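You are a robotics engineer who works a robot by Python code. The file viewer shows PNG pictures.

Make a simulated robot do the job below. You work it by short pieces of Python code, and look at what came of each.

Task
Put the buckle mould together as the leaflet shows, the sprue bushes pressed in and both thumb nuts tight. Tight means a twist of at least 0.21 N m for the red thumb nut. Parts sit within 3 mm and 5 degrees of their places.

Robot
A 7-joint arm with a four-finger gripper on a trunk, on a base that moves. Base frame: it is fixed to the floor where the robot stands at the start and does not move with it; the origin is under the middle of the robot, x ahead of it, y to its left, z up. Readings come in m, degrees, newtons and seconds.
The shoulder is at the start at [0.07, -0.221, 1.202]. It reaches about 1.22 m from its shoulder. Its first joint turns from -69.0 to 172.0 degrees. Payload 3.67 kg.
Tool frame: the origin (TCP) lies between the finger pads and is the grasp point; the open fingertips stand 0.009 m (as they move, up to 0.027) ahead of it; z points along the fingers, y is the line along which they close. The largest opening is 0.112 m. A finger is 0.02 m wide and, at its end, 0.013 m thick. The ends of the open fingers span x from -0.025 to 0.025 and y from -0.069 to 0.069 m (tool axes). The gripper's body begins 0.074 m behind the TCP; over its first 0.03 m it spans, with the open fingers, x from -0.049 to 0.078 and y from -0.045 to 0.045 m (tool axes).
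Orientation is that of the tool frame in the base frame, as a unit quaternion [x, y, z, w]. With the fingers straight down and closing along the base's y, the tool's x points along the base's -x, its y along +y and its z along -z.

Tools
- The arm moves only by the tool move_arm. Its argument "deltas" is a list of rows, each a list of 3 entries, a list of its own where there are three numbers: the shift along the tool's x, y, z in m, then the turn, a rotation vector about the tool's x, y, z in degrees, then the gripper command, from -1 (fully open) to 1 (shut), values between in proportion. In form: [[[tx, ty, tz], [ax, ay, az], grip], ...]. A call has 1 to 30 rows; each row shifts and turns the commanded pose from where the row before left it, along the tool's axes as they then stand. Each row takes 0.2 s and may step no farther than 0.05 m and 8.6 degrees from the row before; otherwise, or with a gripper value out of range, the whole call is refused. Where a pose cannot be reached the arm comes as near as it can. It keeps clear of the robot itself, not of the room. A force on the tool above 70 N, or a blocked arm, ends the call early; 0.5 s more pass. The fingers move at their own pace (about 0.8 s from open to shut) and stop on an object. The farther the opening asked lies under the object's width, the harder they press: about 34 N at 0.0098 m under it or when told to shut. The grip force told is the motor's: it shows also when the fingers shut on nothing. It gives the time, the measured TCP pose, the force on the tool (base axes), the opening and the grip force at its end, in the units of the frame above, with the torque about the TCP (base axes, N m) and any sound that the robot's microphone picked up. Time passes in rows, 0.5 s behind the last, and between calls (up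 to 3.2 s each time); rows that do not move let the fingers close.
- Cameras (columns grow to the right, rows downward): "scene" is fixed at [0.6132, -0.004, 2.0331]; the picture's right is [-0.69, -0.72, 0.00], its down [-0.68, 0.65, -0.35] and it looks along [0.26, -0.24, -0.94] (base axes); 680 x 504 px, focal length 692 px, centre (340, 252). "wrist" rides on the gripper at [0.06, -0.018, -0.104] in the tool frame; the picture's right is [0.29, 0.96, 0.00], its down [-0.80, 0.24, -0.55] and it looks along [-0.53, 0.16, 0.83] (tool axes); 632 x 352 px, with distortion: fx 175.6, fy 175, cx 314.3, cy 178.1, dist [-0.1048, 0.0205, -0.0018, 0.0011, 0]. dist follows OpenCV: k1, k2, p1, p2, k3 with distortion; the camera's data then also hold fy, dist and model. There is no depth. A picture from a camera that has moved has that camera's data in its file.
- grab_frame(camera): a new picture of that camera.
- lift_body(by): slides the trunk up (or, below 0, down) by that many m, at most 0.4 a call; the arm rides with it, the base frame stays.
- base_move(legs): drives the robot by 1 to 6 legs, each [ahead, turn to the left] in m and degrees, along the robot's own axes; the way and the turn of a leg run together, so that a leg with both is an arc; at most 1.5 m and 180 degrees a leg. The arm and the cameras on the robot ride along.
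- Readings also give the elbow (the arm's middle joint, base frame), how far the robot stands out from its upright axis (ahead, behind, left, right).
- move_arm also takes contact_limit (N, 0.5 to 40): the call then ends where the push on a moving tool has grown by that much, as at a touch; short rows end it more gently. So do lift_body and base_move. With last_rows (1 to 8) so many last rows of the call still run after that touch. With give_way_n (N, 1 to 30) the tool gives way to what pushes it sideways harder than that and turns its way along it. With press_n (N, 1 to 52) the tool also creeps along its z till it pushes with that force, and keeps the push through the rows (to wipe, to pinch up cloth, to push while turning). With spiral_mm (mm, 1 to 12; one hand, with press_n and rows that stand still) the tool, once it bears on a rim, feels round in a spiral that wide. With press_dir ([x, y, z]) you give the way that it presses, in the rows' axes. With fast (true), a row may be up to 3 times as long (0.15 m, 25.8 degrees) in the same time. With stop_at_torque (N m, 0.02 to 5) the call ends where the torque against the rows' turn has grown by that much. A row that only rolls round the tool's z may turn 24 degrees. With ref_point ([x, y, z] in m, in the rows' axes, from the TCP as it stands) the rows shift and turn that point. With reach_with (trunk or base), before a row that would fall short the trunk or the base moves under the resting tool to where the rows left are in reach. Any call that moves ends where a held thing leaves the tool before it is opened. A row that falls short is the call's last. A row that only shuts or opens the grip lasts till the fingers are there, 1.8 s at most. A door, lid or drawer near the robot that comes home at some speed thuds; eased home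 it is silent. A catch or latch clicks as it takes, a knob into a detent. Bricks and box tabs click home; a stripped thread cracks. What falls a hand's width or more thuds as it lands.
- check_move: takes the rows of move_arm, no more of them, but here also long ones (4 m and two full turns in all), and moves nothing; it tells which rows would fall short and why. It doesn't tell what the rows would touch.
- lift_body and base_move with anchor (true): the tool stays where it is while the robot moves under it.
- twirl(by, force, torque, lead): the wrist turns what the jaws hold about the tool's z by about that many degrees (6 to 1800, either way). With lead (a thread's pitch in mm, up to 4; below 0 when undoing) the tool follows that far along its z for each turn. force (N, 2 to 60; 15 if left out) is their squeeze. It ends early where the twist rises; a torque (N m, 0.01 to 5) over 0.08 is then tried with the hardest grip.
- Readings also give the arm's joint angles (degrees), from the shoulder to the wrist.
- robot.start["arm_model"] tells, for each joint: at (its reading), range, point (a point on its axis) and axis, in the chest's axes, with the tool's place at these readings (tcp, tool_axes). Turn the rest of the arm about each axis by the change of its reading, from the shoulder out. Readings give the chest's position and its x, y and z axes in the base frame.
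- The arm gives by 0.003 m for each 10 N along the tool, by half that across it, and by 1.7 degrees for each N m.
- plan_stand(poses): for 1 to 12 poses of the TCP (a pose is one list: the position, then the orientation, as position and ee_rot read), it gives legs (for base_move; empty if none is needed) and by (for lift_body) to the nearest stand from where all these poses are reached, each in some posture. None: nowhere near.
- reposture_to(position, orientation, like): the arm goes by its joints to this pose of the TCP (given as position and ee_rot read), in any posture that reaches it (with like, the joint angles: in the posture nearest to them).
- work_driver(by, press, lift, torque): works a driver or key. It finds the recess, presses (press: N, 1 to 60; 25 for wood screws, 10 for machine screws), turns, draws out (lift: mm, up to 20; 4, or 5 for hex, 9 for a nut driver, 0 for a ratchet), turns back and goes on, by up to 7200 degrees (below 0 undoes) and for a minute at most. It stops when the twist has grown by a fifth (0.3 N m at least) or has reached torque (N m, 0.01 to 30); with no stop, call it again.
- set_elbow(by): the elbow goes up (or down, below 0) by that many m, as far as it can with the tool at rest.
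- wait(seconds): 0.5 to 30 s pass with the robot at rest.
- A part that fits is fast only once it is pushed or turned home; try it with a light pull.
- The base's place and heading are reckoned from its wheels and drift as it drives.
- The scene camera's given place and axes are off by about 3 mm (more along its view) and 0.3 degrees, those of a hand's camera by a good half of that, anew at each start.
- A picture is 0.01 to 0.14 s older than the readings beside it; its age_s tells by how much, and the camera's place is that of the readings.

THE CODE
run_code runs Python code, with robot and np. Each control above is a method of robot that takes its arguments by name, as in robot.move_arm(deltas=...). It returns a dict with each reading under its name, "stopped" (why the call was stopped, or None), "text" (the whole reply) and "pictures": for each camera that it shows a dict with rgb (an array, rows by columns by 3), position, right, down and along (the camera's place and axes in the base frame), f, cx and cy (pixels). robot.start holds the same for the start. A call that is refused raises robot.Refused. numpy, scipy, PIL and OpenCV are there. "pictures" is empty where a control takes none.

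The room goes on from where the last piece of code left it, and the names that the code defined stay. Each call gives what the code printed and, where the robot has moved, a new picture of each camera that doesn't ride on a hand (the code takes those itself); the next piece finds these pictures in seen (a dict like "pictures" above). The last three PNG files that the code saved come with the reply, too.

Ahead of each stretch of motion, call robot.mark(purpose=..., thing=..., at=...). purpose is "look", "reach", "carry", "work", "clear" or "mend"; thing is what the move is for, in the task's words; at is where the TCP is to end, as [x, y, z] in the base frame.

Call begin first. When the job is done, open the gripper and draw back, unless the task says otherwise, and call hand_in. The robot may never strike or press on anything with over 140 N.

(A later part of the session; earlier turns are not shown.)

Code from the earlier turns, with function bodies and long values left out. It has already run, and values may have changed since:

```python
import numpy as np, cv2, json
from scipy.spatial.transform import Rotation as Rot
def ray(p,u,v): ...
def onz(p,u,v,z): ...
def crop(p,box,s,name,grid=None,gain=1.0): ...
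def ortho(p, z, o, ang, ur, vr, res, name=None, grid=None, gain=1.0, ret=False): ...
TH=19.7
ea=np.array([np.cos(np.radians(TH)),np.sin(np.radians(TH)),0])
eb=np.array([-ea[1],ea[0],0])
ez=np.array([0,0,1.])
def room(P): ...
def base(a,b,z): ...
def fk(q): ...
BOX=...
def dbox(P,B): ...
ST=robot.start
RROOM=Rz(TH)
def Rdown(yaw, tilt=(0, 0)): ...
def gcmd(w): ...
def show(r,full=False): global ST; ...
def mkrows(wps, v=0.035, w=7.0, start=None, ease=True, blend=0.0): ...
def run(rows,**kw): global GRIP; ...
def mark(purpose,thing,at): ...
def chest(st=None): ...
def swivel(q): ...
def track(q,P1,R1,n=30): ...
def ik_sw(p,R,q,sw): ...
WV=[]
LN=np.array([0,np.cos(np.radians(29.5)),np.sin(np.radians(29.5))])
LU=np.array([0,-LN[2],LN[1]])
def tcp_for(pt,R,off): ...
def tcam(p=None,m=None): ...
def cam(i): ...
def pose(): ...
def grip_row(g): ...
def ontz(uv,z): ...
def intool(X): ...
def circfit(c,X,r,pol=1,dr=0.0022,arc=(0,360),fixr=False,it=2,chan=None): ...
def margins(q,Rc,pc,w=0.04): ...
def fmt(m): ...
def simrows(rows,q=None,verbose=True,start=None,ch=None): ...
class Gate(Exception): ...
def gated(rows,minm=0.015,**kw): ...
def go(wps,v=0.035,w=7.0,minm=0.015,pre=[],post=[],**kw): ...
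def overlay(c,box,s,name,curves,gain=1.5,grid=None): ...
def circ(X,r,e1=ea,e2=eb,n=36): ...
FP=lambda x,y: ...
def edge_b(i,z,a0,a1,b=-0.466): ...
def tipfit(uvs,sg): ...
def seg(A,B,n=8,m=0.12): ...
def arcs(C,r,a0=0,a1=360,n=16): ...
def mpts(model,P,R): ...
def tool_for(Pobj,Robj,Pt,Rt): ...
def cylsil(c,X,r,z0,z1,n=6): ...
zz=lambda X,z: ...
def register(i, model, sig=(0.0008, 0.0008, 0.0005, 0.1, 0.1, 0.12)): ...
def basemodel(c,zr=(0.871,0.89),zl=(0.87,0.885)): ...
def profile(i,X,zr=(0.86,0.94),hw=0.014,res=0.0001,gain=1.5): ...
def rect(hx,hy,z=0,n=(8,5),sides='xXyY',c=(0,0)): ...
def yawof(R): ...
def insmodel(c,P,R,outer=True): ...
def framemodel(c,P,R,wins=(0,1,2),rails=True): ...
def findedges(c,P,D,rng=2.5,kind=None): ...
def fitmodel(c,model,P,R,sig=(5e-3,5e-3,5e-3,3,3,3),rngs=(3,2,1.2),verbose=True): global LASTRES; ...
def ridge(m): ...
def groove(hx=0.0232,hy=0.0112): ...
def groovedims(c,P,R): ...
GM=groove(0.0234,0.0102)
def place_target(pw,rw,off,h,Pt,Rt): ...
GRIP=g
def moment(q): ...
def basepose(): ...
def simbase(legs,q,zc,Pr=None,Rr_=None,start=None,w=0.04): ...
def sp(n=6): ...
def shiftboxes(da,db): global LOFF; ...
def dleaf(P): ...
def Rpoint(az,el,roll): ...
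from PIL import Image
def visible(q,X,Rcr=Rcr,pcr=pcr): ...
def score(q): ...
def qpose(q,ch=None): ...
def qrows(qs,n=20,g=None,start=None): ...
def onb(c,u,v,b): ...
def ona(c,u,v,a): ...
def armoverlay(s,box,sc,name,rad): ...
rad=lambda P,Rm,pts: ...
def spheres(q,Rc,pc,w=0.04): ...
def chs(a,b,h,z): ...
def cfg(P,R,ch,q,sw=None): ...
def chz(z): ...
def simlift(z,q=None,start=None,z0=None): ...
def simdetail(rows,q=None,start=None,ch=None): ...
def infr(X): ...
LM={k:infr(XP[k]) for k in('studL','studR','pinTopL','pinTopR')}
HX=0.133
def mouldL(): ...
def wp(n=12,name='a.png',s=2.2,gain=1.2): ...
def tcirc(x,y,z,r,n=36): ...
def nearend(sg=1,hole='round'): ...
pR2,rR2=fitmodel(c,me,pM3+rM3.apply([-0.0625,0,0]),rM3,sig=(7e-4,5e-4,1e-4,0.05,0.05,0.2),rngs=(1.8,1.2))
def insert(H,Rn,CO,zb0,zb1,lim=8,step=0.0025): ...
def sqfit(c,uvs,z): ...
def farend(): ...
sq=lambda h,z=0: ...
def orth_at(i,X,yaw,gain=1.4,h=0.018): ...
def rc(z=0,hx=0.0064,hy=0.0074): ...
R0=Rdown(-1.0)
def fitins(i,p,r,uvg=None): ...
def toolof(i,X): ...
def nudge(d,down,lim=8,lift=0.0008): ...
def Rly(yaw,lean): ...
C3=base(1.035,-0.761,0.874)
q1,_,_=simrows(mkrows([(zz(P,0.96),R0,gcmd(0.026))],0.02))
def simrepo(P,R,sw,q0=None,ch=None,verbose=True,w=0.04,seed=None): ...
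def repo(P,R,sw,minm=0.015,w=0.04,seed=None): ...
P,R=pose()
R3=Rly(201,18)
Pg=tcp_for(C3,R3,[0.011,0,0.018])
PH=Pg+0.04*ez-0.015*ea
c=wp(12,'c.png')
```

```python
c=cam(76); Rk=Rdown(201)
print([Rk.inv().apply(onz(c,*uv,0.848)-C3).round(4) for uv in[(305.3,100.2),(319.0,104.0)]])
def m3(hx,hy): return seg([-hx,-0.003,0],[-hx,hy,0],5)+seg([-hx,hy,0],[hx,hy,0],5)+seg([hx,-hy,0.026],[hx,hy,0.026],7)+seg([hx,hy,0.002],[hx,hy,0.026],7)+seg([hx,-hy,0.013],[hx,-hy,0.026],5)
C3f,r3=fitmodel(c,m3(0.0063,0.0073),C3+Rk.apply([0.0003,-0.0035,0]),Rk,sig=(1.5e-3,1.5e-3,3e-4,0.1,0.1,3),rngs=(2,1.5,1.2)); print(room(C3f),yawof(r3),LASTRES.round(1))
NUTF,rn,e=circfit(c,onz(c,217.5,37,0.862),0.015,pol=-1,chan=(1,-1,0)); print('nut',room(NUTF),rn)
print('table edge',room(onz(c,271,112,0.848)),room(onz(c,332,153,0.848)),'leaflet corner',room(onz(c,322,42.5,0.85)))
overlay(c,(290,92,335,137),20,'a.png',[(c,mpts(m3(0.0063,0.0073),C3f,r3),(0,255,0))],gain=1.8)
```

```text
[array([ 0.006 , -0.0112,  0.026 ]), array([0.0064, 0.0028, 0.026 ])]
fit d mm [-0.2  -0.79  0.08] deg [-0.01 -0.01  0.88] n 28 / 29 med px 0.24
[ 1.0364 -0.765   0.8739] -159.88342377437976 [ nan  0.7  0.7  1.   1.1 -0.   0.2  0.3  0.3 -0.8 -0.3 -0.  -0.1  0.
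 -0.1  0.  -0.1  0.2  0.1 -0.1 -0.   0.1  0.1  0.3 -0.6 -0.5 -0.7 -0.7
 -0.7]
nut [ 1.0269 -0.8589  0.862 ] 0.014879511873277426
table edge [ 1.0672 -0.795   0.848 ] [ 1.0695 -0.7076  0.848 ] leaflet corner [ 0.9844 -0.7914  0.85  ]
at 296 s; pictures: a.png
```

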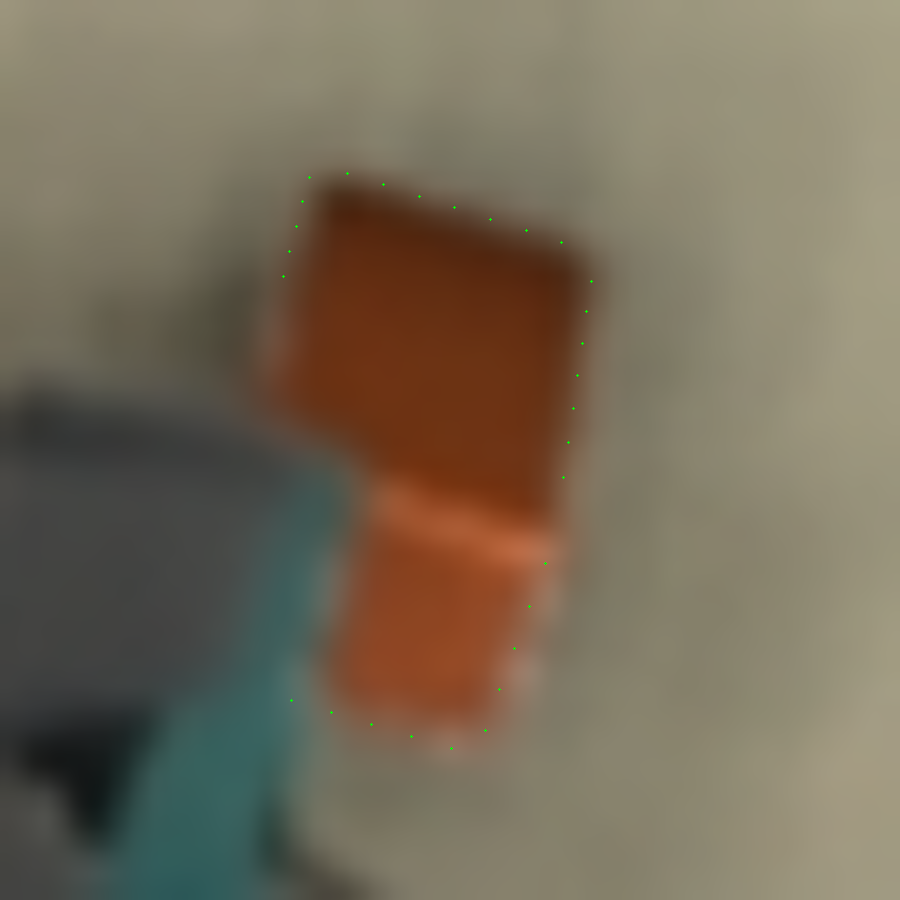

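```python
BOX['wallL']=(1.088,2,-2,2,0,3); LOFF=np.array([0.0,0.003,0.])
C3=C3f+0.0003*eb; R3=Rly(yawof(r3),18); Pg=tcp_for(C3,R3,[0.011,0,0.0182])
mark('reach','third copper square core',Pg)
r=go([(Pg+0.02*ez-0.003*ea,R3,None),(Pg,R3,None)],0.012,5,minm=0.002,contact_limit=8)
assert not r['stopped']
r=run([grip_row(gcmd(0.018)),grip_row(gcmd(0.009)),grip_row(gcmd(0.009))])
c=wp(12,None); P,R=pose(); print(intool(C3)); Rk=Rdown(yawof(R))
C3=P+R.apply(intool(C3)*[1,0,1]+[0,-0.0004,0])
overlay(c,(297,108,342,153),20,'a.png',[(c,mpts(rc(),C3,Rk),(255,255,0)),(c,mpts(rc(0.026),C3,Rk),(0,255,0))],gain=2.2)
```

```text
sim 5 rows q [122. -12.   9.  71.  22. -46. -83.] sw 1 err 0.000 dq 1 | wallL 12 leaf 9 | elbow [ 0.71 -0.49  1.38]
t 298.6 stop: None | room [ 1.04   -0.7647  0.8951] yaw -159.6 z [ 0.292  0.113 -0.95 ] F [0.8 0.4 0.2] T [ 0.02 -0.02 -0.01] w 0.0252 ff 0.1
   q [122.3, -11.8, 9.8, 70.8, 21.1, -46.3, -83.4] elbow [ 0.707 -0.497  1.381] chest z 1.1394
   > joints allow a turn about the tool's z of: [70.0, -130.0]
   > stops so far: 6, the hardest at 111 N
t 299.5 stop: None | room [ 1.0401 -0.7651  0.8949] yaw -159.6 z [ 0.292  0.113 -0.95 ] F [0.6 0.7 0.8] T [0.01 0.01 0.01] w 0.0153 ff 18.9
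   q [122.3, -11.8, 9.8, 70.6, 21.1, -46.4, -83.4] elbow [ 0.71  -0.497  1.38 ] chest z 1.1394
   > mean force: [-0.01, 0.17, 0.39]
   > joints allow a turn about the tool's z of: [70.0, -130.0]
   > stops so far: 6, the hardest at 111 N
view 77
[0.0104 0.0007 0.0192]
at 300 s; pictures: scene, a.png
```

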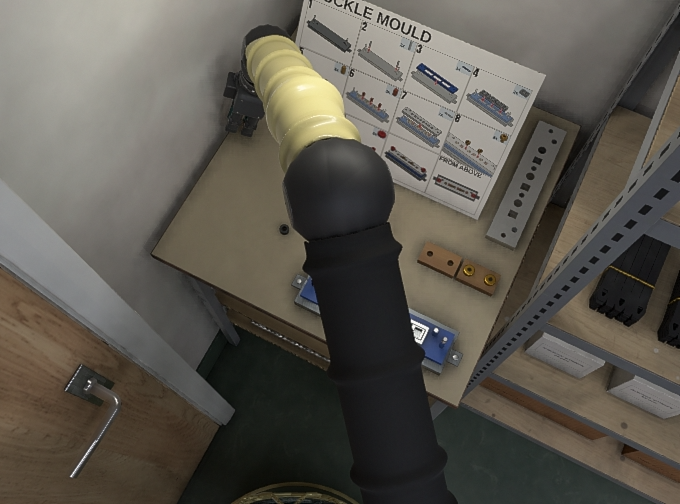

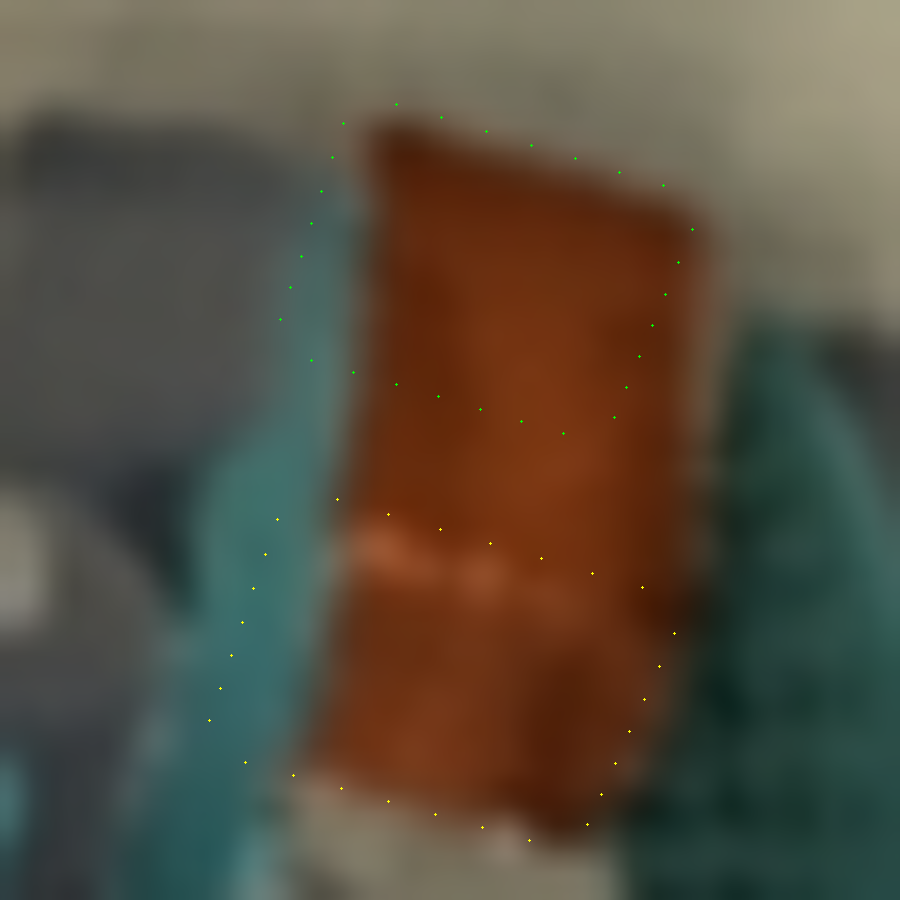

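```python
P,R=pose(); LE=np.degrees(np.arccos(-R.apply([0,0,1])[2])); print(LE)
CT=intool(C3)+[-0.0003,0,0]; CO=intool(zz(C3,0.848))+[-0.0003,0,0]; RK=R.inv()*Rk; print(CO,CT)
R4=Rdown(179)*RK.inv(); HS=pR2+rR2.apply([-0.0126,0,0]); PH=tcp_for(zz(HS,0.916),R4,CO)
mark('carry','third copper square core',tcp_for(zz(HS,0.878),R4,CO))
r=go([(P+0.02*ez-0.003*ea,None,None),(P+0.085*ez-0.04*ea+0.015*eb,None,None)],[0.02,0.035],minm=0.004)
r=repo(PH,R4,-3,w=0.015)
c=wp(12,'a.png')
```

```text
18.261851824531636
[ 0.0183 -0.0005  0.0438] [ 0.0101 -0.0004  0.0192]
sim 5 rows q [132.  -9.  10.  78.  21. -49. -84.] sw 2 err 0.000 dq 3 | wallL 16 leaf 12 | elbow [ 0.67 -0.47  1.45]
t 301.0 stop: None | room [ 1.0006 -0.7502  0.9795] yaw -159.6 z [ 0.292  0.115 -0.95 ] F [-0.1 -0.6 -0.4] T [-0.   -0.01 -0.04] w 0.0153 ff 18.4
   q [131.5, -9.6, 10.3, 78.2, 21.3, -48.6, -84.1] elbow [ 0.674 -0.469  1.456] chest z 1.1391
   > joints allow a turn about the tool's z of: [50.0, -130.0]
   > stops so far: 6, the hardest at 111 N
repo q [ 160.    1.  -12.  141.   57.  -24. -128.] sw -3 err 0.000 | rack 41
[[0.957, -0.745, 0.976, 18.497], [0.869, -0.725, 0.974, 18.942], [0.779, -0.692, 0.972, 19.218], [0.693, -0.642, 0.97, 19.175], [0.615, -0.573, 0.966, 18.686]]
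t 304.0 stop: None | room [ 0.5813 -0.5311  0.962 ] yaw 179.1 z [ 0.31  -0.006 -0.951] F [-0.3  0.1 -0.6] T [-0.02 -0.02  0.04] w 0.0153 ff 18.7
   q [159.6, -1.3, -12.8, 141.4, 60.6, -26.7, -131.1] elbow [ 0.508 -0.333  1.612] chest z 1.1368
   > stops so far: 6, the hardest at 111 N
   swivel -6
view 78
at 304 s; pictures: scene, a.png
```

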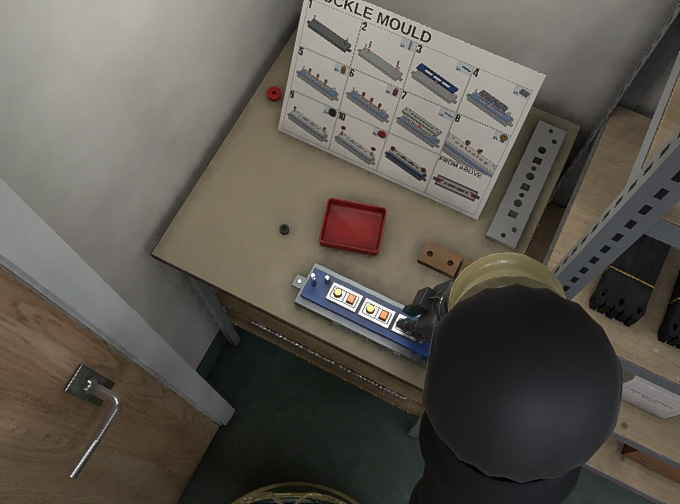

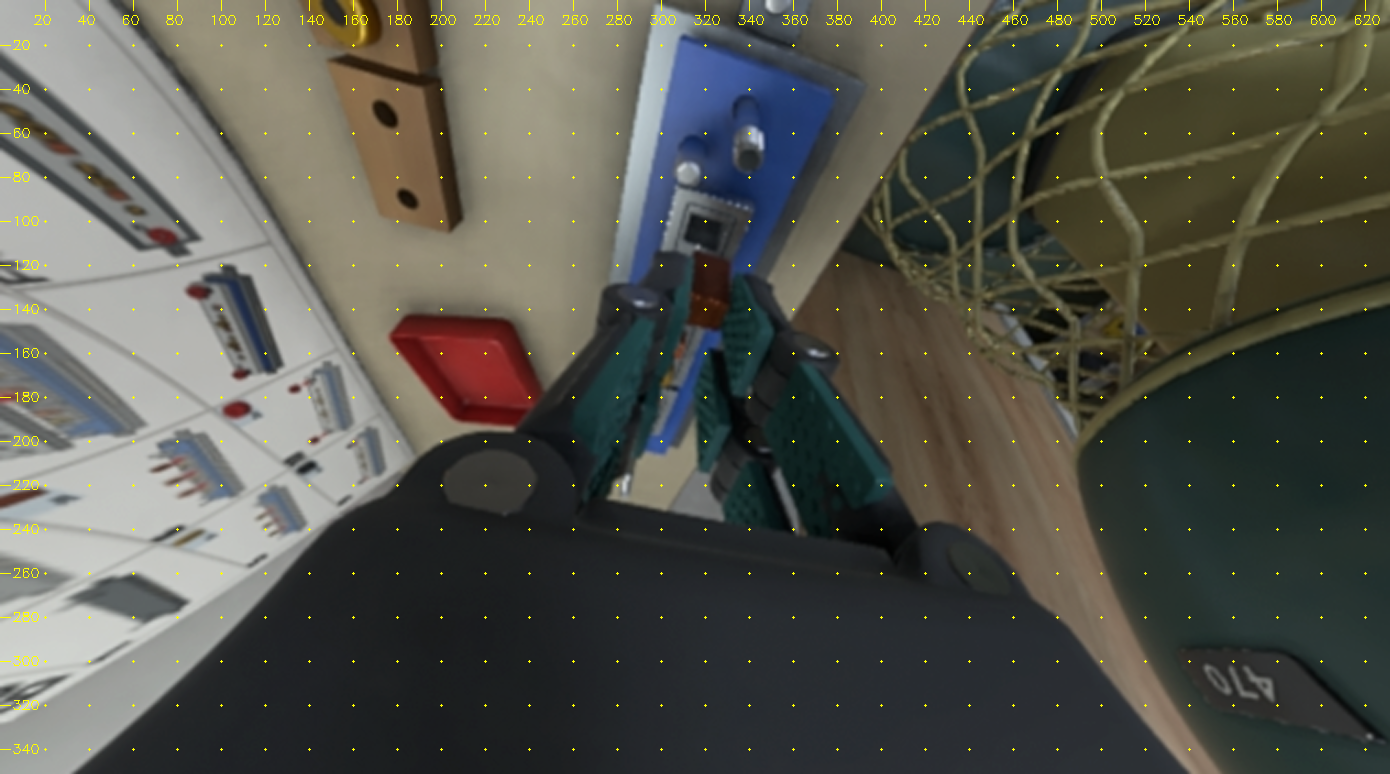

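```python
c=cam(78); P,R=pose()
def sqend(): return ridge(seg([-0.0234,-0.0102,0],[-0.0234,0.0102,0],7,0.15)+seg([-0.0205,0.0102,0],[-0.009,0.0102,0],5,0)+seg([-0.0205,-0.0102,0],[-0.009,-0.0102,0],5,0))
Hc=onz(c,318.3,104.6,0.890); print(room(Hc))
pR3,rR3=fitmodel(c,sqend(),Hc+rR2.apply([0.0126,0,0]),Rdown(-1),sig=(1.5e-3,1.5e-3,5e-4,0.1,0.1,0.5),rngs=(2,1.5,1.2)); print(LASTRES.round(1),yawof(rR3))
H=pR3+rR3.apply([-0.0126,0,0]); print('hole',room(H),'core',room(P+R.apply(CO)))
R4=Rdown(179+yawof(rR3)+1)*RK.inv()
r=go([(tcp_for(zz(H,0.8925),R4,CO),R4,None)],0.008,5)
c=wp(12,None); P,R=pose()
pR3,rR3=fitmodel(c,sqend(),pR3,rR3,sig=(2e-3,2e-3,7e-4,0.1,0.1,0.5),rngs=(3.5,2,1.2)); print(LASTRES.round(1),yawof(rR3))
H=pR3+rR3.apply([-0.0126,0,0]); print('hole',room(H),'core',room(P+R.apply(CO)),yawof(R*RK))
overlay(c,(297,92,352,152),15,'a.png',[(c,mpts(GM,pR3,rR3),(255,0,0)),(c,mpts(rc(0,0.007,0.0078),H,rR3),(0,255,255)),(c,mpts(rc(),P+R.apply(CT),R*RK),(255,255,0)),(c,mpts(rc(),P+R.apply(CO),R*RK),(0,255,0))],gain=1.8)
```

```text
[ 0.5777 -0.5353  0.89  ]
fit d mm [ 0.53 -1.53 -0.1 ] deg [ 0.   -0.    0.07] n 17 / 17 med px 0.09
[ 0.   0.   0.1  0.  -0.1  0.   0.   0.1 -0.  -0.1 -0.1 -0.1 -0.   0.1
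 -0.   0.1  0.2] -1.068813149759921
hole [ 0.5782 -0.5338  0.8902] core [ 0.5782 -0.5312  0.9153]
sim 4 rows q [ 157.    2.  -11.  141.   63.  -23. -134.] sw -3 err 0.000 dq 1 | rack 40 | elbow [ 0.49 -0.37  1.6 ]
t 305.2 stop: None | room [ 0.5818 -0.5333  0.9399] yaw 179.0 z [ 0.319 -0.002 -0.948] F [ 0.2 -0.2 -0.3] T [ 0.    0.03 -0.02] w 0.0153 ff 18.6
   q [156.9, 2.9, -11.2, 141.1, 62.4, -22.3, -134.1] elbow [ 0.481 -0.371  1.601] chest z 1.1368
   > joints allow a turn about the tool's z of: [90.0, -170.0]
   > stops so far: 6, the hardest at 111 N
view 79
fit d mm [ 0.07 -0.66 -0.03] deg [ 0.   -0.    0.02] n 13 / 17 med px 0.09
[ 0.1 -0.1  nan -0.1  0.  -0.2  0.2  0.1 -0.  -0.1  nan  nan  0.1 -0.1
 -0.   0.1  nan] -1.0896273213228946
hole [ 0.5783 -0.5331  0.8903] core [ 0.5786 -0.534   0.8925] 178.9969437709932
at 305 s; pictures: scene, a.png
```

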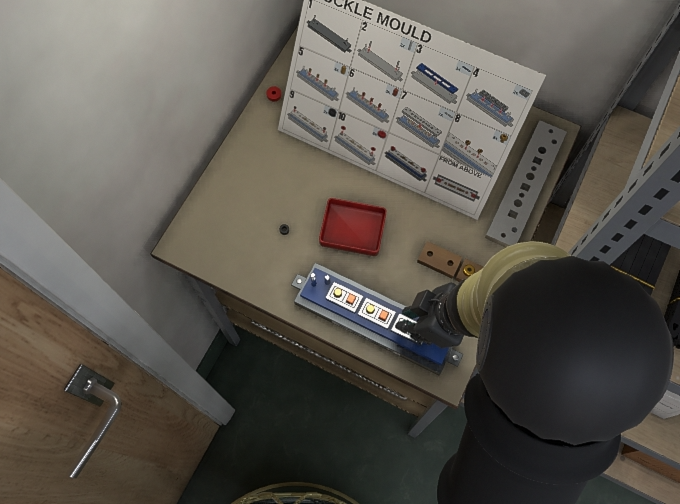

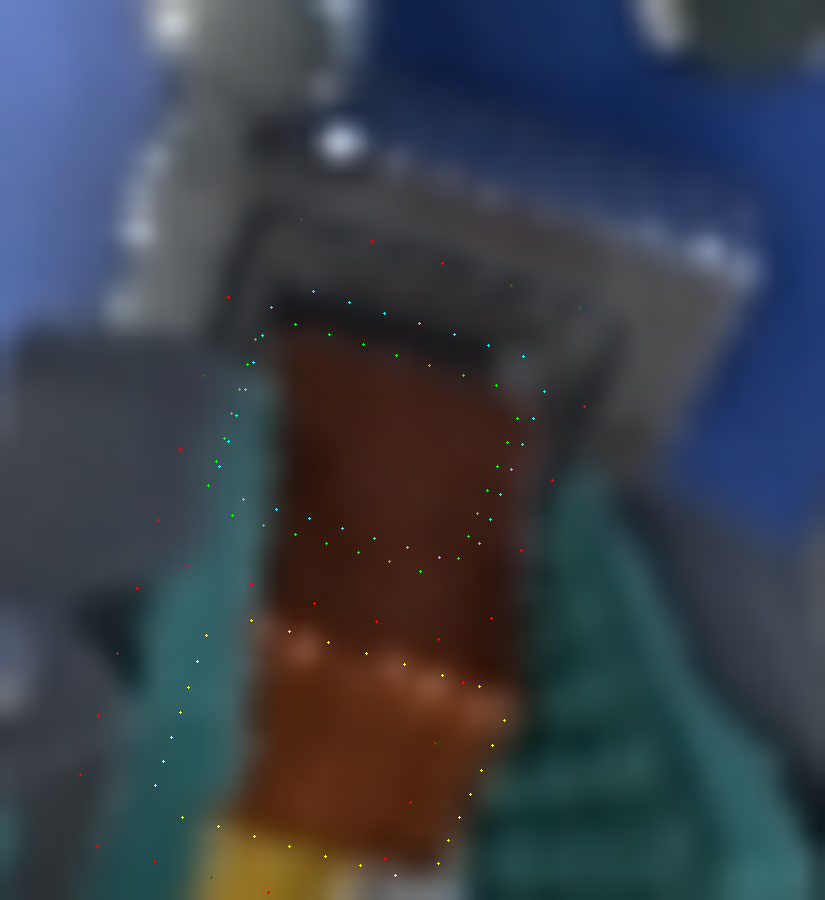

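```python
d=R.inv().apply(base(-0.0003,0.0006,0)); dz=R.inv().apply(-ez)
rows=[[[float(x) for x in d],[0,0,0],GRIP]]+[[[float(x) for x in dz*0.001],[0,0,0],GRIP]]*4+[[[float(x) for x in dz*0.002],[0,0,0],GRIP]]*5
r=gated(rows,minm=0.004,contact_limit=8); P,R=pose(); print('bottom at',room(P+R.apply(CO)).round(4))
c=wp(10,None); crop(c,(270,85,370,185),9,'a.png',10,1.8)
```

```text
sim 10 rows q [ 156.    5.  -10.  141.   64.  -20. -136.] sw 0 err 0.000 dq 0 | rack 40 | elbow [ 0.47 -0.39  1.59]
t 307.2 stop: stopped in row 7: the force on the tool changed by as much as was asked; the commanded pose now lies on the row's line, as far along as the tool got | room [ 0.5806 -0.5348  0.937 ] yaw 178.9 z [ 0.319 -0.002 -0.948] F [0.5 0.1 1.6] T [-0.01  0.   -0.03] w 0.0153 ff 19.1
   q [156.7, 3.6, -11.1, 141.2, 62.3, -21.6, -134.5] elbow [ 0.479 -0.374  1.601] chest z 1.1367
   > joints allow a turn about the tool's z of: [90.0, -170.0]
   > stops so far: 6, the hardest at 111 N
   > stopped in row 7: the force on the tool changed by as much as was asked; the commanded pose now lies on the row's line, as far along as the tool got
bottom at [ 0.5772 -0.5351  0.8896]
view 80
at 307 s; pictures: scene, a.png
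```

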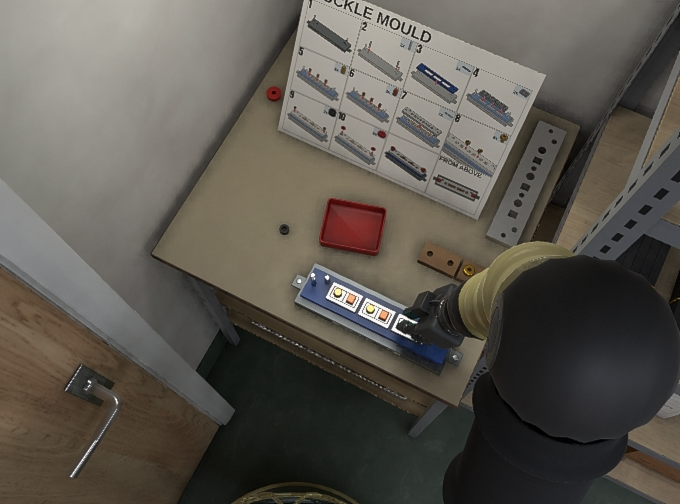

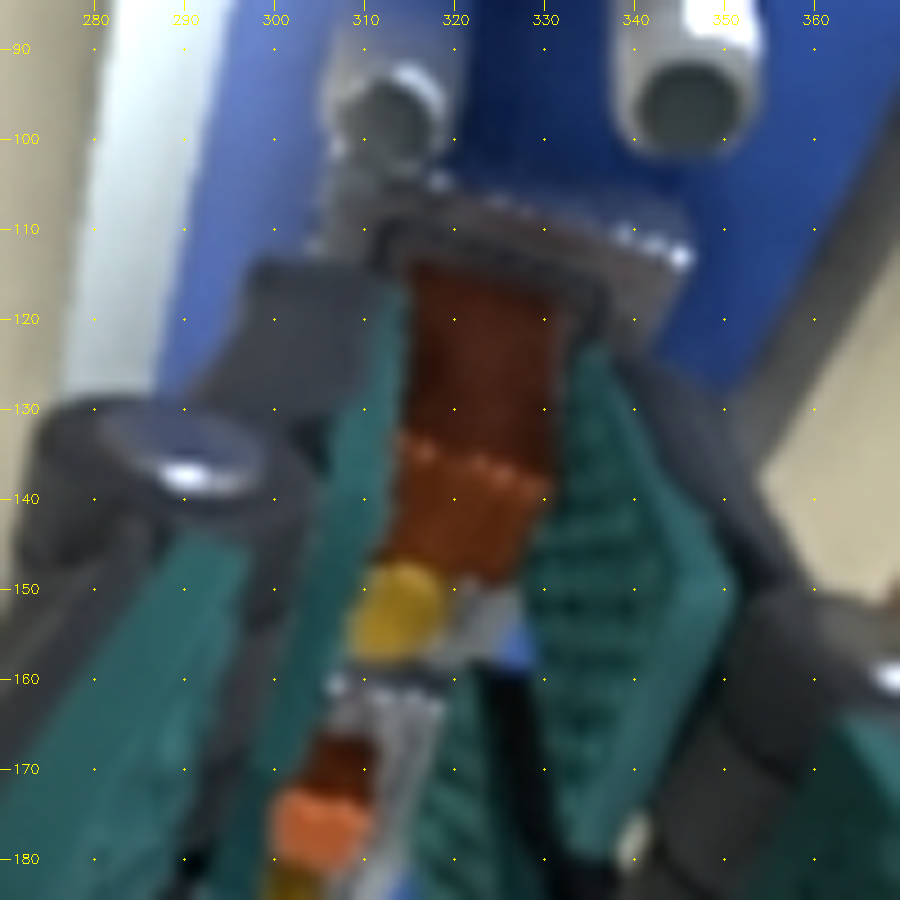

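```python
c=wp(30,None); P,R=pose()
for d0 in([0,0,0],[-0.001,-0.001,0]):
    p_,r_=fitmodel(c,sqend(),pR3+base(*d0),rR3,sig=(2e-3,2e-3,7e-4,0.1,0.1,0.5),rngs=(2.5,1.8,1.2)); print(LASTRES.round(1),yawof(r_))
    H=p_+r_.apply([-0.0126,0,0]); print('hole',room(H),'core',room(P+R.apply(CO)),yawof(R*RK))
a=ortho(c,0.8902,p_,TH+yawof(r_)+180,(0.0,0.034),(-0.02,0.02),0.00004,None,0.002,3.2); Image.fromarray(a).save('a.png')
```

```text
view 81
fit d mm [0.48 0.92 0.1 ] deg [-0.    0.    0.01] n 12 / 17 med px 0.10
[ 0.1 -0.1  nan  0.1  0.  -0.1  0.   0.2 -0.1  nan  nan  0.1  0.1 -0.3
 -0.4  nan  nan] -1.1019886818898443
hole [ 0.5788 -0.534   0.8902] core [ 0.5775 -0.5347  0.8894] 178.9806771986926
fit d mm [-1.44 -0.07  0.29] deg [0.  0.  0.1] n 13 / 17 med px 0.15
[ 0.1  0.2  0.1 -0.1 -0.1  nan -0.1  0.9  0.2  0.   nan  nan -0.4  0.2
 -0.1 -0.3  nan] -1.1933571446637918
hole [ 0.5759 -0.534   0.89  ] core [ 0.5775 -0.5347  0.8894] 178.9806771986926
at 307 s; pictures: a.png
```

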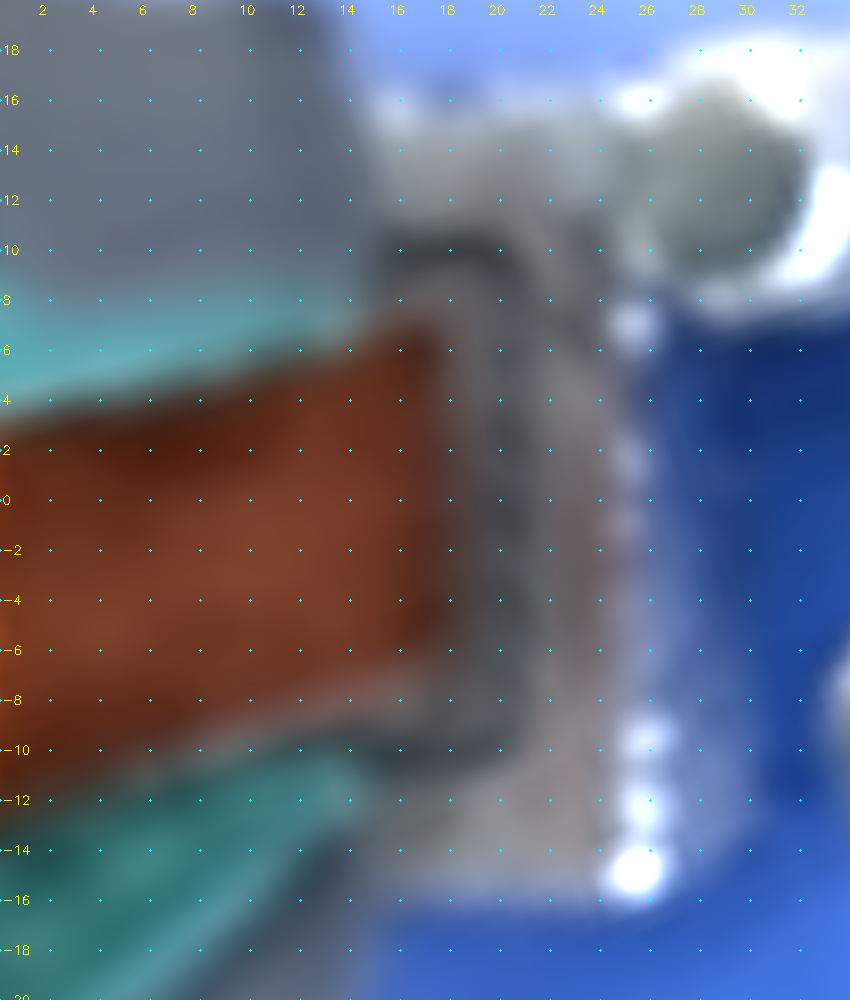

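```python
def nudgew(dw,down,lim=8,lift=0.0008):
    P,R=pose(); dz=R.inv().apply(-ez); d=R.inv().apply(dw)
    rows=[[[float(x) for x in d-lift*dz],[0,0,0],GRIP],grip_row(GRIP)]+[[[float(x) for x in dz*0.001],[0,0,0],GRIP]]*3
    n=int(np.ceil((down-0.003+lift)/0.0025)); rows+=[[[float(x) for x in dz*(down-0.003+lift)/n],[0,0,0],GRIP]]*n
    r=gated(rows,minm=0.004,contact_limit=lim); P,R=pose(); print('bottom at',room(P+R.apply(CO)).round(4)); return r
r=nudgew(base(0.0013,0.00055,0),0.0115)
c=wp(10,None); crop(c,(270,85,370,185),9,'a.png',10,1.8)
```

```text
sim 9 rows q [ 156.    5.  -10.  141.   64.  -19. -136.] sw 1 err 0.000 dq 0 | rack 40 | elbow [ 0.47 -0.39  1.59]
t 309.3 stop: None | room [ 0.5821 -0.5342  0.9245] yaw 178.9 z [ 0.319 -0.002 -0.948] F [-0.5 -0.4  0.6] T [ 0.02 -0.02  0.  ] w 0.0153 ff 19.3
   q [155.4, 5.8, -9.8, 141.2, 63.4, -19.0, -135.8] elbow [ 0.467 -0.391  1.593] chest z 1.1367
   > joints allow a turn about the tool's z of: [110.0, -170.0]
   > stops so far: 6, the hardest at 111 N
bottom at [ 0.5787 -0.5344  0.8771]
view 82
at 309 s; pictures: scene, a.png
```

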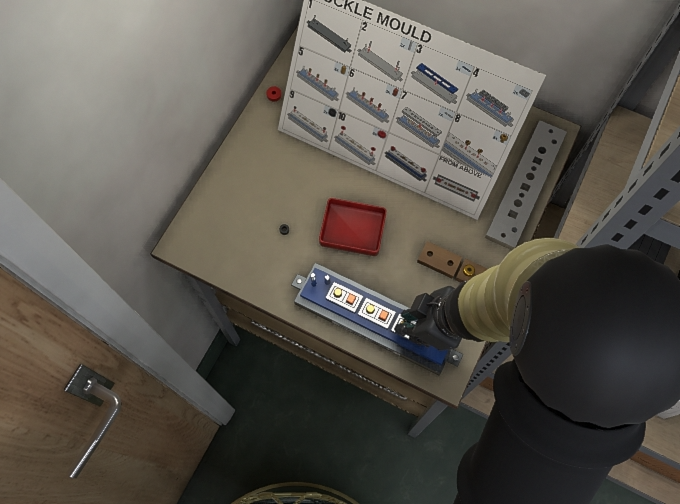

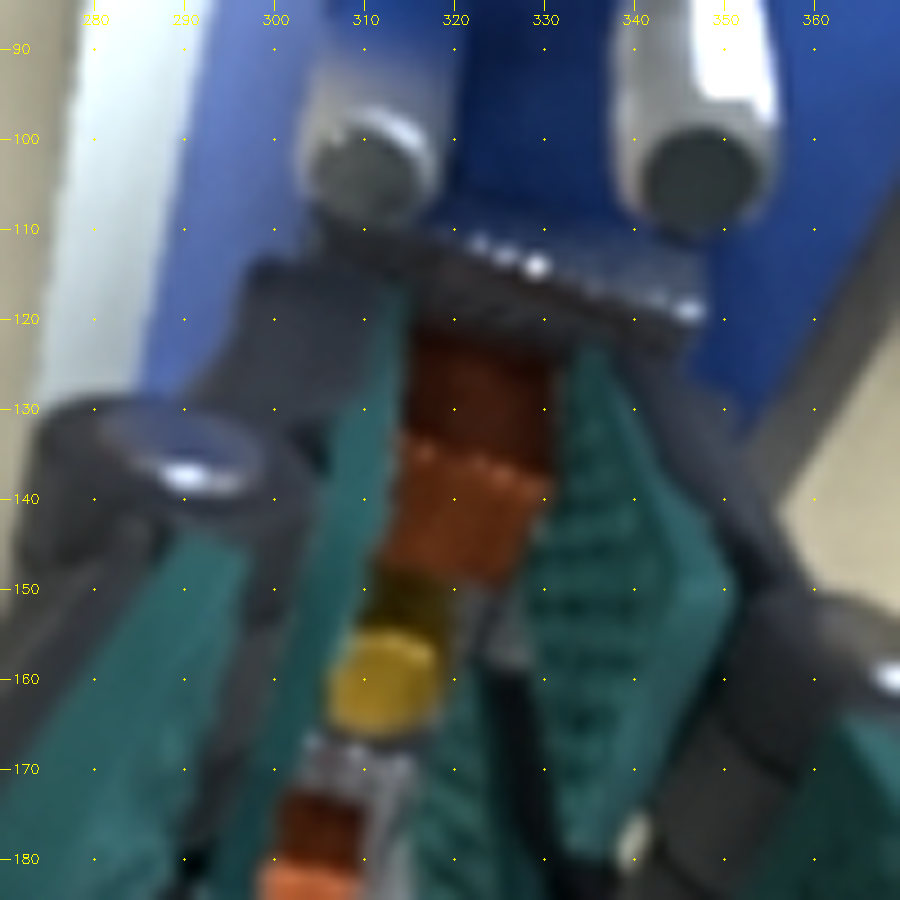

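```python
P,R=pose(); mark('clear','third copper square core',zz(P,0.98))
r=gated([grip_row(gcmd(0.028))]+mkrows([(zz(P,0.95),None,gcmd(0.028)),(base(0.585,-0.545,0.99),Rly(179,6),gcmd(0.066))],0.022,6))
c=wp(16,'a.png'); crop(c,(265,60,375,235),6,'b.png',10,1.4)
```

```text
sim 6 rows q [ 160.  -18.  -15.  137.   51.  -37. -116.] sw -22 err 0.000 dq 8 | rack 40 | elbow [ 0.64 -0.26  1.59]
t 312.1 stop: None | room [ 0.5856 -0.5442  0.9905] yaw 178.8 z [ 0.098  0.002 -0.995] F [-0.7  0.2  0.7] T [-0.    0.02 -0.01] w 0.0665 ff 0.1
   q [162.3, -6.9, -9.0, 137.0, 32.0, -28.4, -98.0] elbow [ 0.545 -0.291  1.619] chest z 1.137
   > joints allow a turn about the tool's z of: [30.0, -170.0]
   > stops so far: 6, the hardest at 111 N
view 83
at 312 s; pictures: scene, a.png, b.png
```

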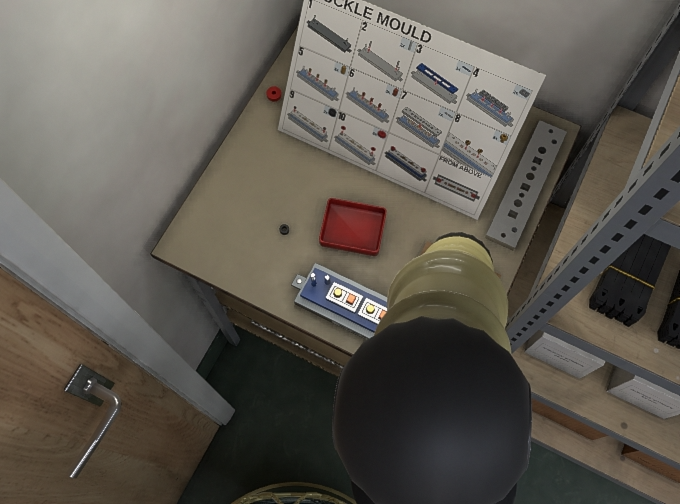

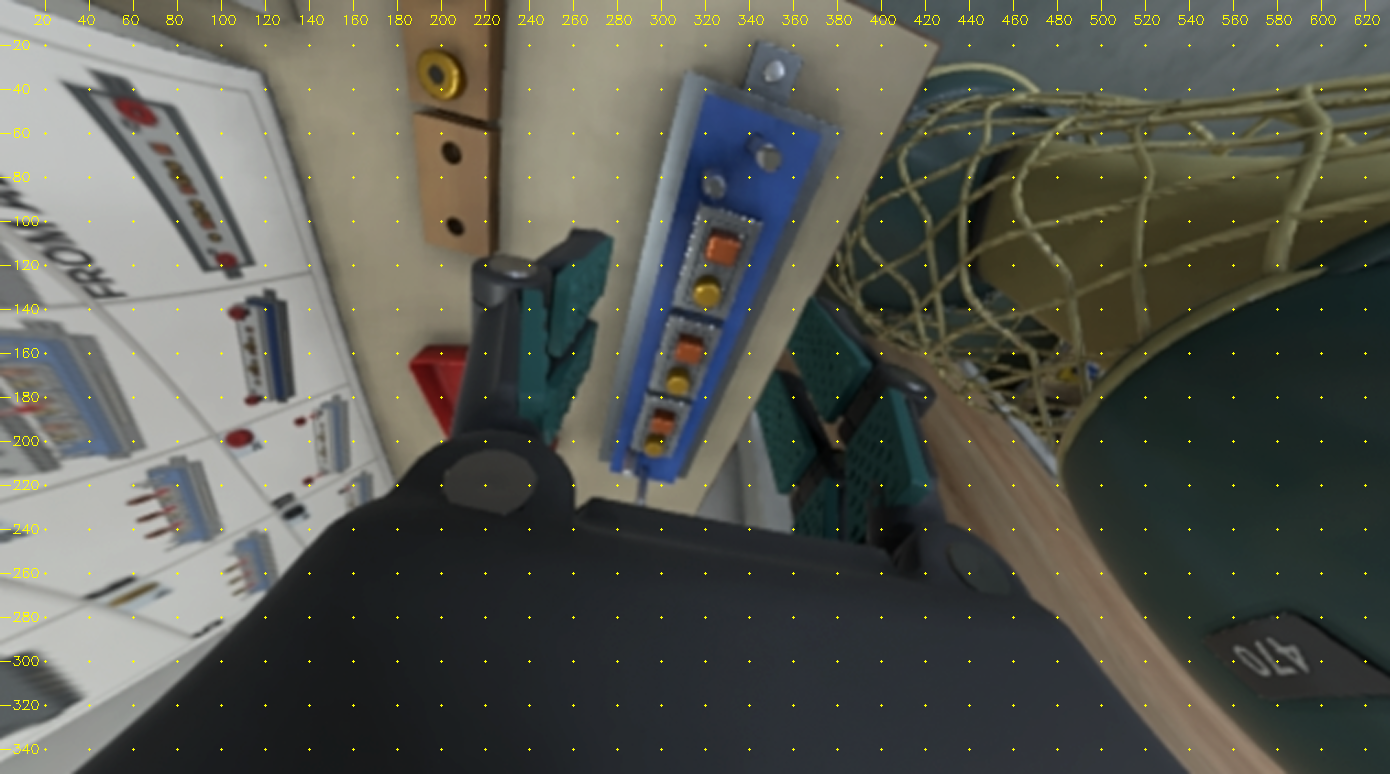

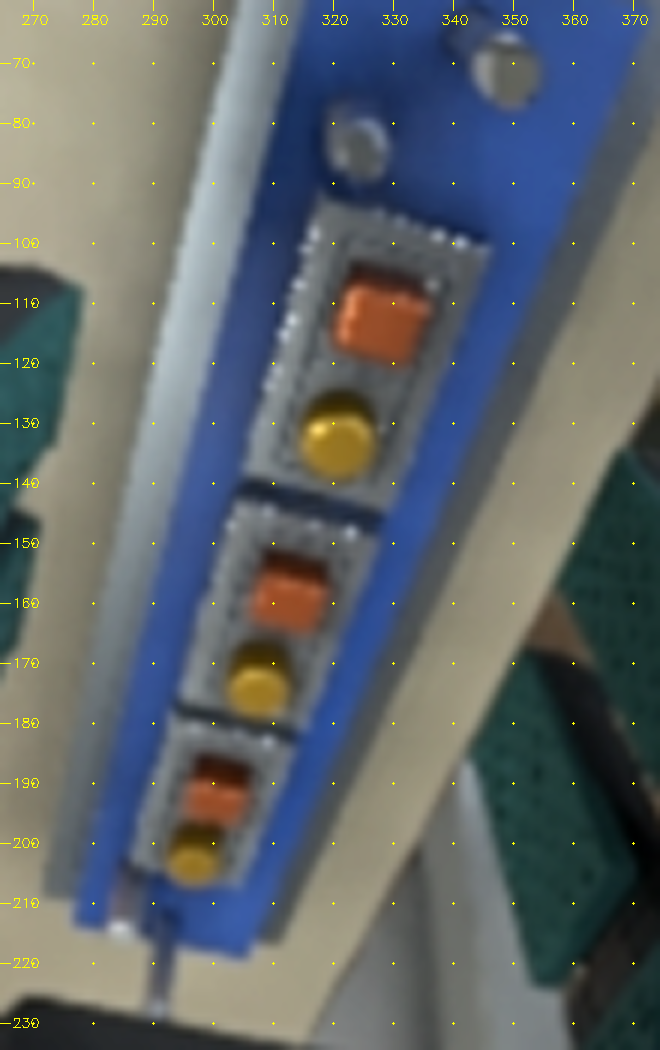

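```python
c=cam(83)
LM['pinTopR']=np.array([-0.1022,0.0137,-0.0237])
def mouldR(): return seg([-HX,-0.028,0],[-HX,0.028,0],10)+seg([-0.13,-0.028,0],[0.10,-0.028,0],14,0)+seg([-0.13,0.028,0],[0.10,0.028,0],14,0)
pw,rw=fitmodel(c,mouldR(),base(0.652,-0.5335,0.882),Rdown(-0.95),sig=(2e-3,2e-3,1e-3,0.3,0.3,0.7),rngs=(3,2,1.2)); print(room(pw),yawof(rw),LASTRES.round(1))
cur=[]
for x in(-0.0625,0,0.0625):
    cur+=[(c,circ(pw+rw.apply([x+0.01255,0,-0.019]),0.0068),(0,255,255)),(c,mpts(rc(0,0.006,0.007),pw+rw.apply([x-0.0126,0,-0.019]),rw),(0,255,255))]
for k in('studR','pinTopR','studL','pinTopL'): cur+=[(c,circ(pw+rw.apply(LM[k]),0.0033,n=16),(255,0,0))]
overlay(c,(270,55,370,235),6,'a.png',cur,gain=1.4)
c=cam(70); print('leaflet corner',room(onz(c,309,157.5,0.85)),'edge',[ona(c,*uv,0.557).round(4) for uv in[(312,190),(316,235)]], 'plate',room(onz(c,233,155,0.864)),room(onz(c,293,185,0.864)),room(onz(c,311,233,0.864)))
c=cam(61); print('plate',[room(onz(c,*uv,0.864)).round(4) for uv in[(455,201),(433,231)]],[room(onz(c,*uv,0.864)).round(4) for uv in[(449,219.5),(452,226.5)]])
crop(c,(415,185,545,260),9,'b.png',10,1.6)
ortho(cam(2),0.864,base(0,0,0),TH,(0.44,0.60),(-1.06,-0.74),0.0003,'c.png',0.02,1.2)
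```

```text
fit d mm [-0.45  0.76  0.58] deg [-0.03  0.02  0.1 ] n 38 / 38 med px 0.10
[ 0.6515 -0.5343  0.8814] -1.0468961178922318 [-0.  -0.2 -0.1 -0.  -0.  -0.  -0.   0.1  0.1  0.1 -0.1 -0.1  0.1  0.
 -0.1  0.1 -0.1 -0.1 -0.1 -0.1 -0.1 -0.  -0.1  0.1  0.  -0.1  0.   0.2
  0.2  0.   0.1  0.1  0.   0.1  0.1  0.  -0.2 -0.1]
leaflet corner [ 0.5619 -0.7868  0.85  ] edge [array([ 0.557 , -0.8268,  0.8608]), array([ 0.557 , -0.8498,  0.9126])] plate [ 0.4823 -0.7591  0.864 ] [ 0.5367 -0.8122  0.864 ] [ 0.5385 -0.905   0.864 ]
plate [array([ 0.5448, -0.7534,  0.864 ]), array([ 0.479 , -0.7649,  0.864 ])] [array([ 0.5095, -0.773 ,  0.864 ]), array([ 0.4966, -0.7913,  0.864 ])]
at 312 s; pictures: a.png, b.png, c.png
```

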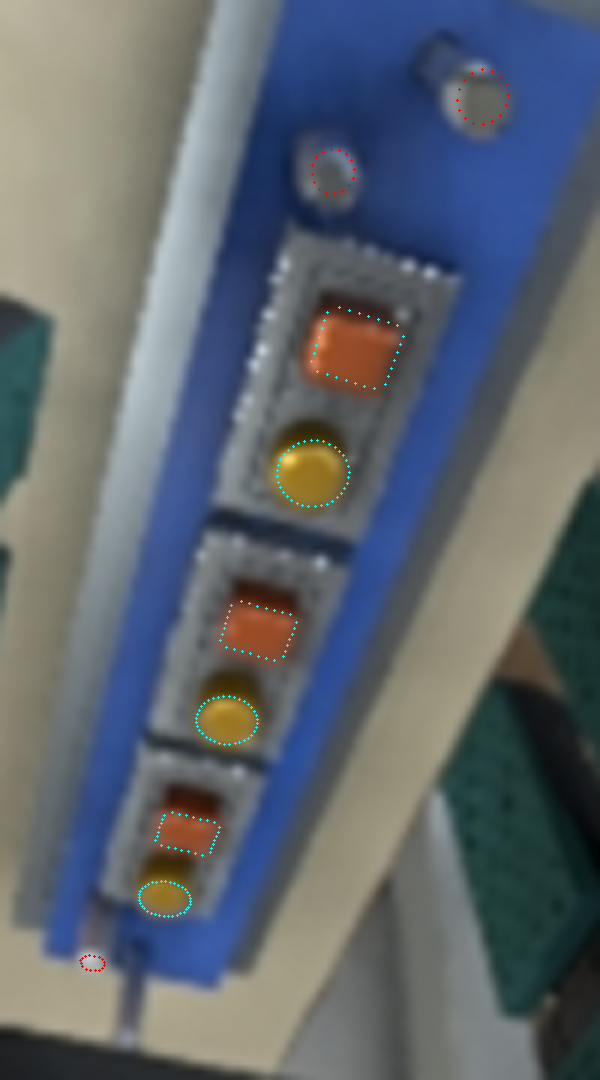

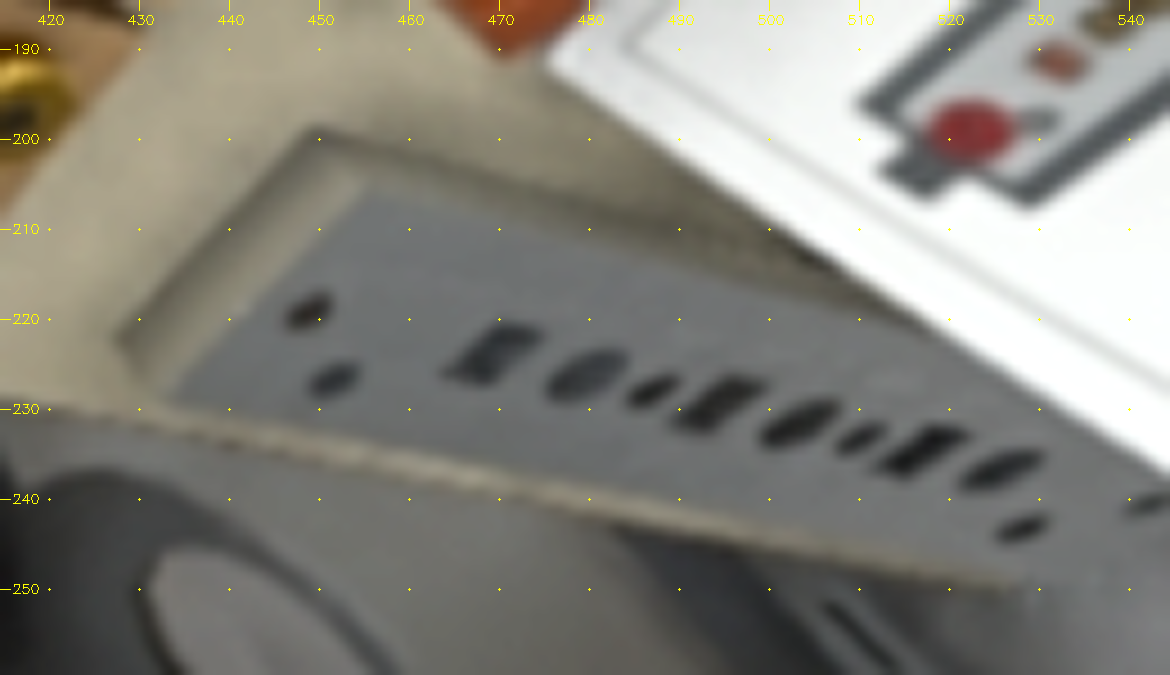

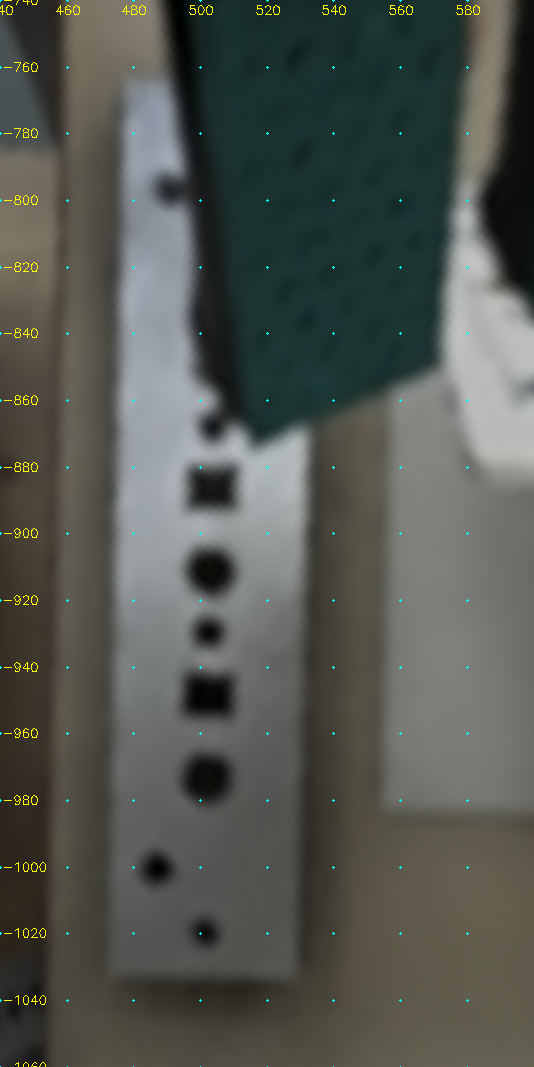

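```python
tc=tcam(WV[83])
def onx(c,u,v,x):
    d=ray(c,u,v); o=np.array(c['position']); return o+d*(x-o[0])/d[0]
for uv in[(214,120),(232,121),(424,178),(412,173),(277,107),(262,104),(368,135),(422,222),(207,190)]: print(uv,(onx(tc,*uv,0.025)*1e3).round(1))
def dleaf(P):
    Q=P-LOFF-np.array([0,-0.792,0.848]); X=np.stack([Q[...,0],Q@LU,Q@LN],-1); return dbox(X,(0.560,0.985,0,0.308,-0.004,0))
PC=base(0.5075,-0.8938,0.864); R9=Rdown(89)
PH=base(0.500,-0.80,0.945)
qf,_,_=simrepo(PH,R9,-18,w=0.066)
q2,_,_=simrows(mkrows([(base(0.501,-0.894,0.915),R9,None)],0.025,start=(PH,R9)),qf,start=(PH,R9))
st=(base(0.501,-0.894,0.915),R9); q3,_,_=simrows(mkrows([(zz(PC,0.90),R9,None),(zz(PC,0.878),R9,None)],0.012,start=st),q2,start=st)
```

```text
(214, 120) [ 25.  -53.4 -27.1]
(232, 121) [ 25.  -47.1 -23. ]
(424, 178) [ 25.   53.3 -26.8]
(412, 173) [ 25.   46.4 -24.9]
(277, 107) [ 25.  -34.5  23. ]
(262, 104) [ 25.  -44.2  20. ]
(368, 135) [25.  33.3 21.6]
(422, 222) [ 25.   29.7 -63.4]
(207, 190) [ 25.  -34.8 -69.7]
repo q [139.  -2. -26. 106.  28. -41. -14.] sw -18 err 0.000 | rack 24 leaf 17
[[0.583, -0.571, 0.987, 5.619], [0.574, -0.626, 0.98, 5.275], [0.559, -0.678, 0.971, 4.404], [0.539, -0.729, 0.961, 3.014], [0.514, -0.777, 0.951, 1.123]]
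sim 5 rows q [130.   1. -27.  91.  28. -46. -12.] sw -19 err 0.000 dq 4 | rack 24 leaf 1 | elbow [ 0.57 -0.53  1.45]
sim 5 rows q [127.   2. -26.  90.  28. -43. -12.] sw -19 err 0.000 dq 1 | rack 27 leaf 12 | elbow [ 0.57 -0.55  1.43]
at 312 s; pictures: none, as the robot has not moved
```

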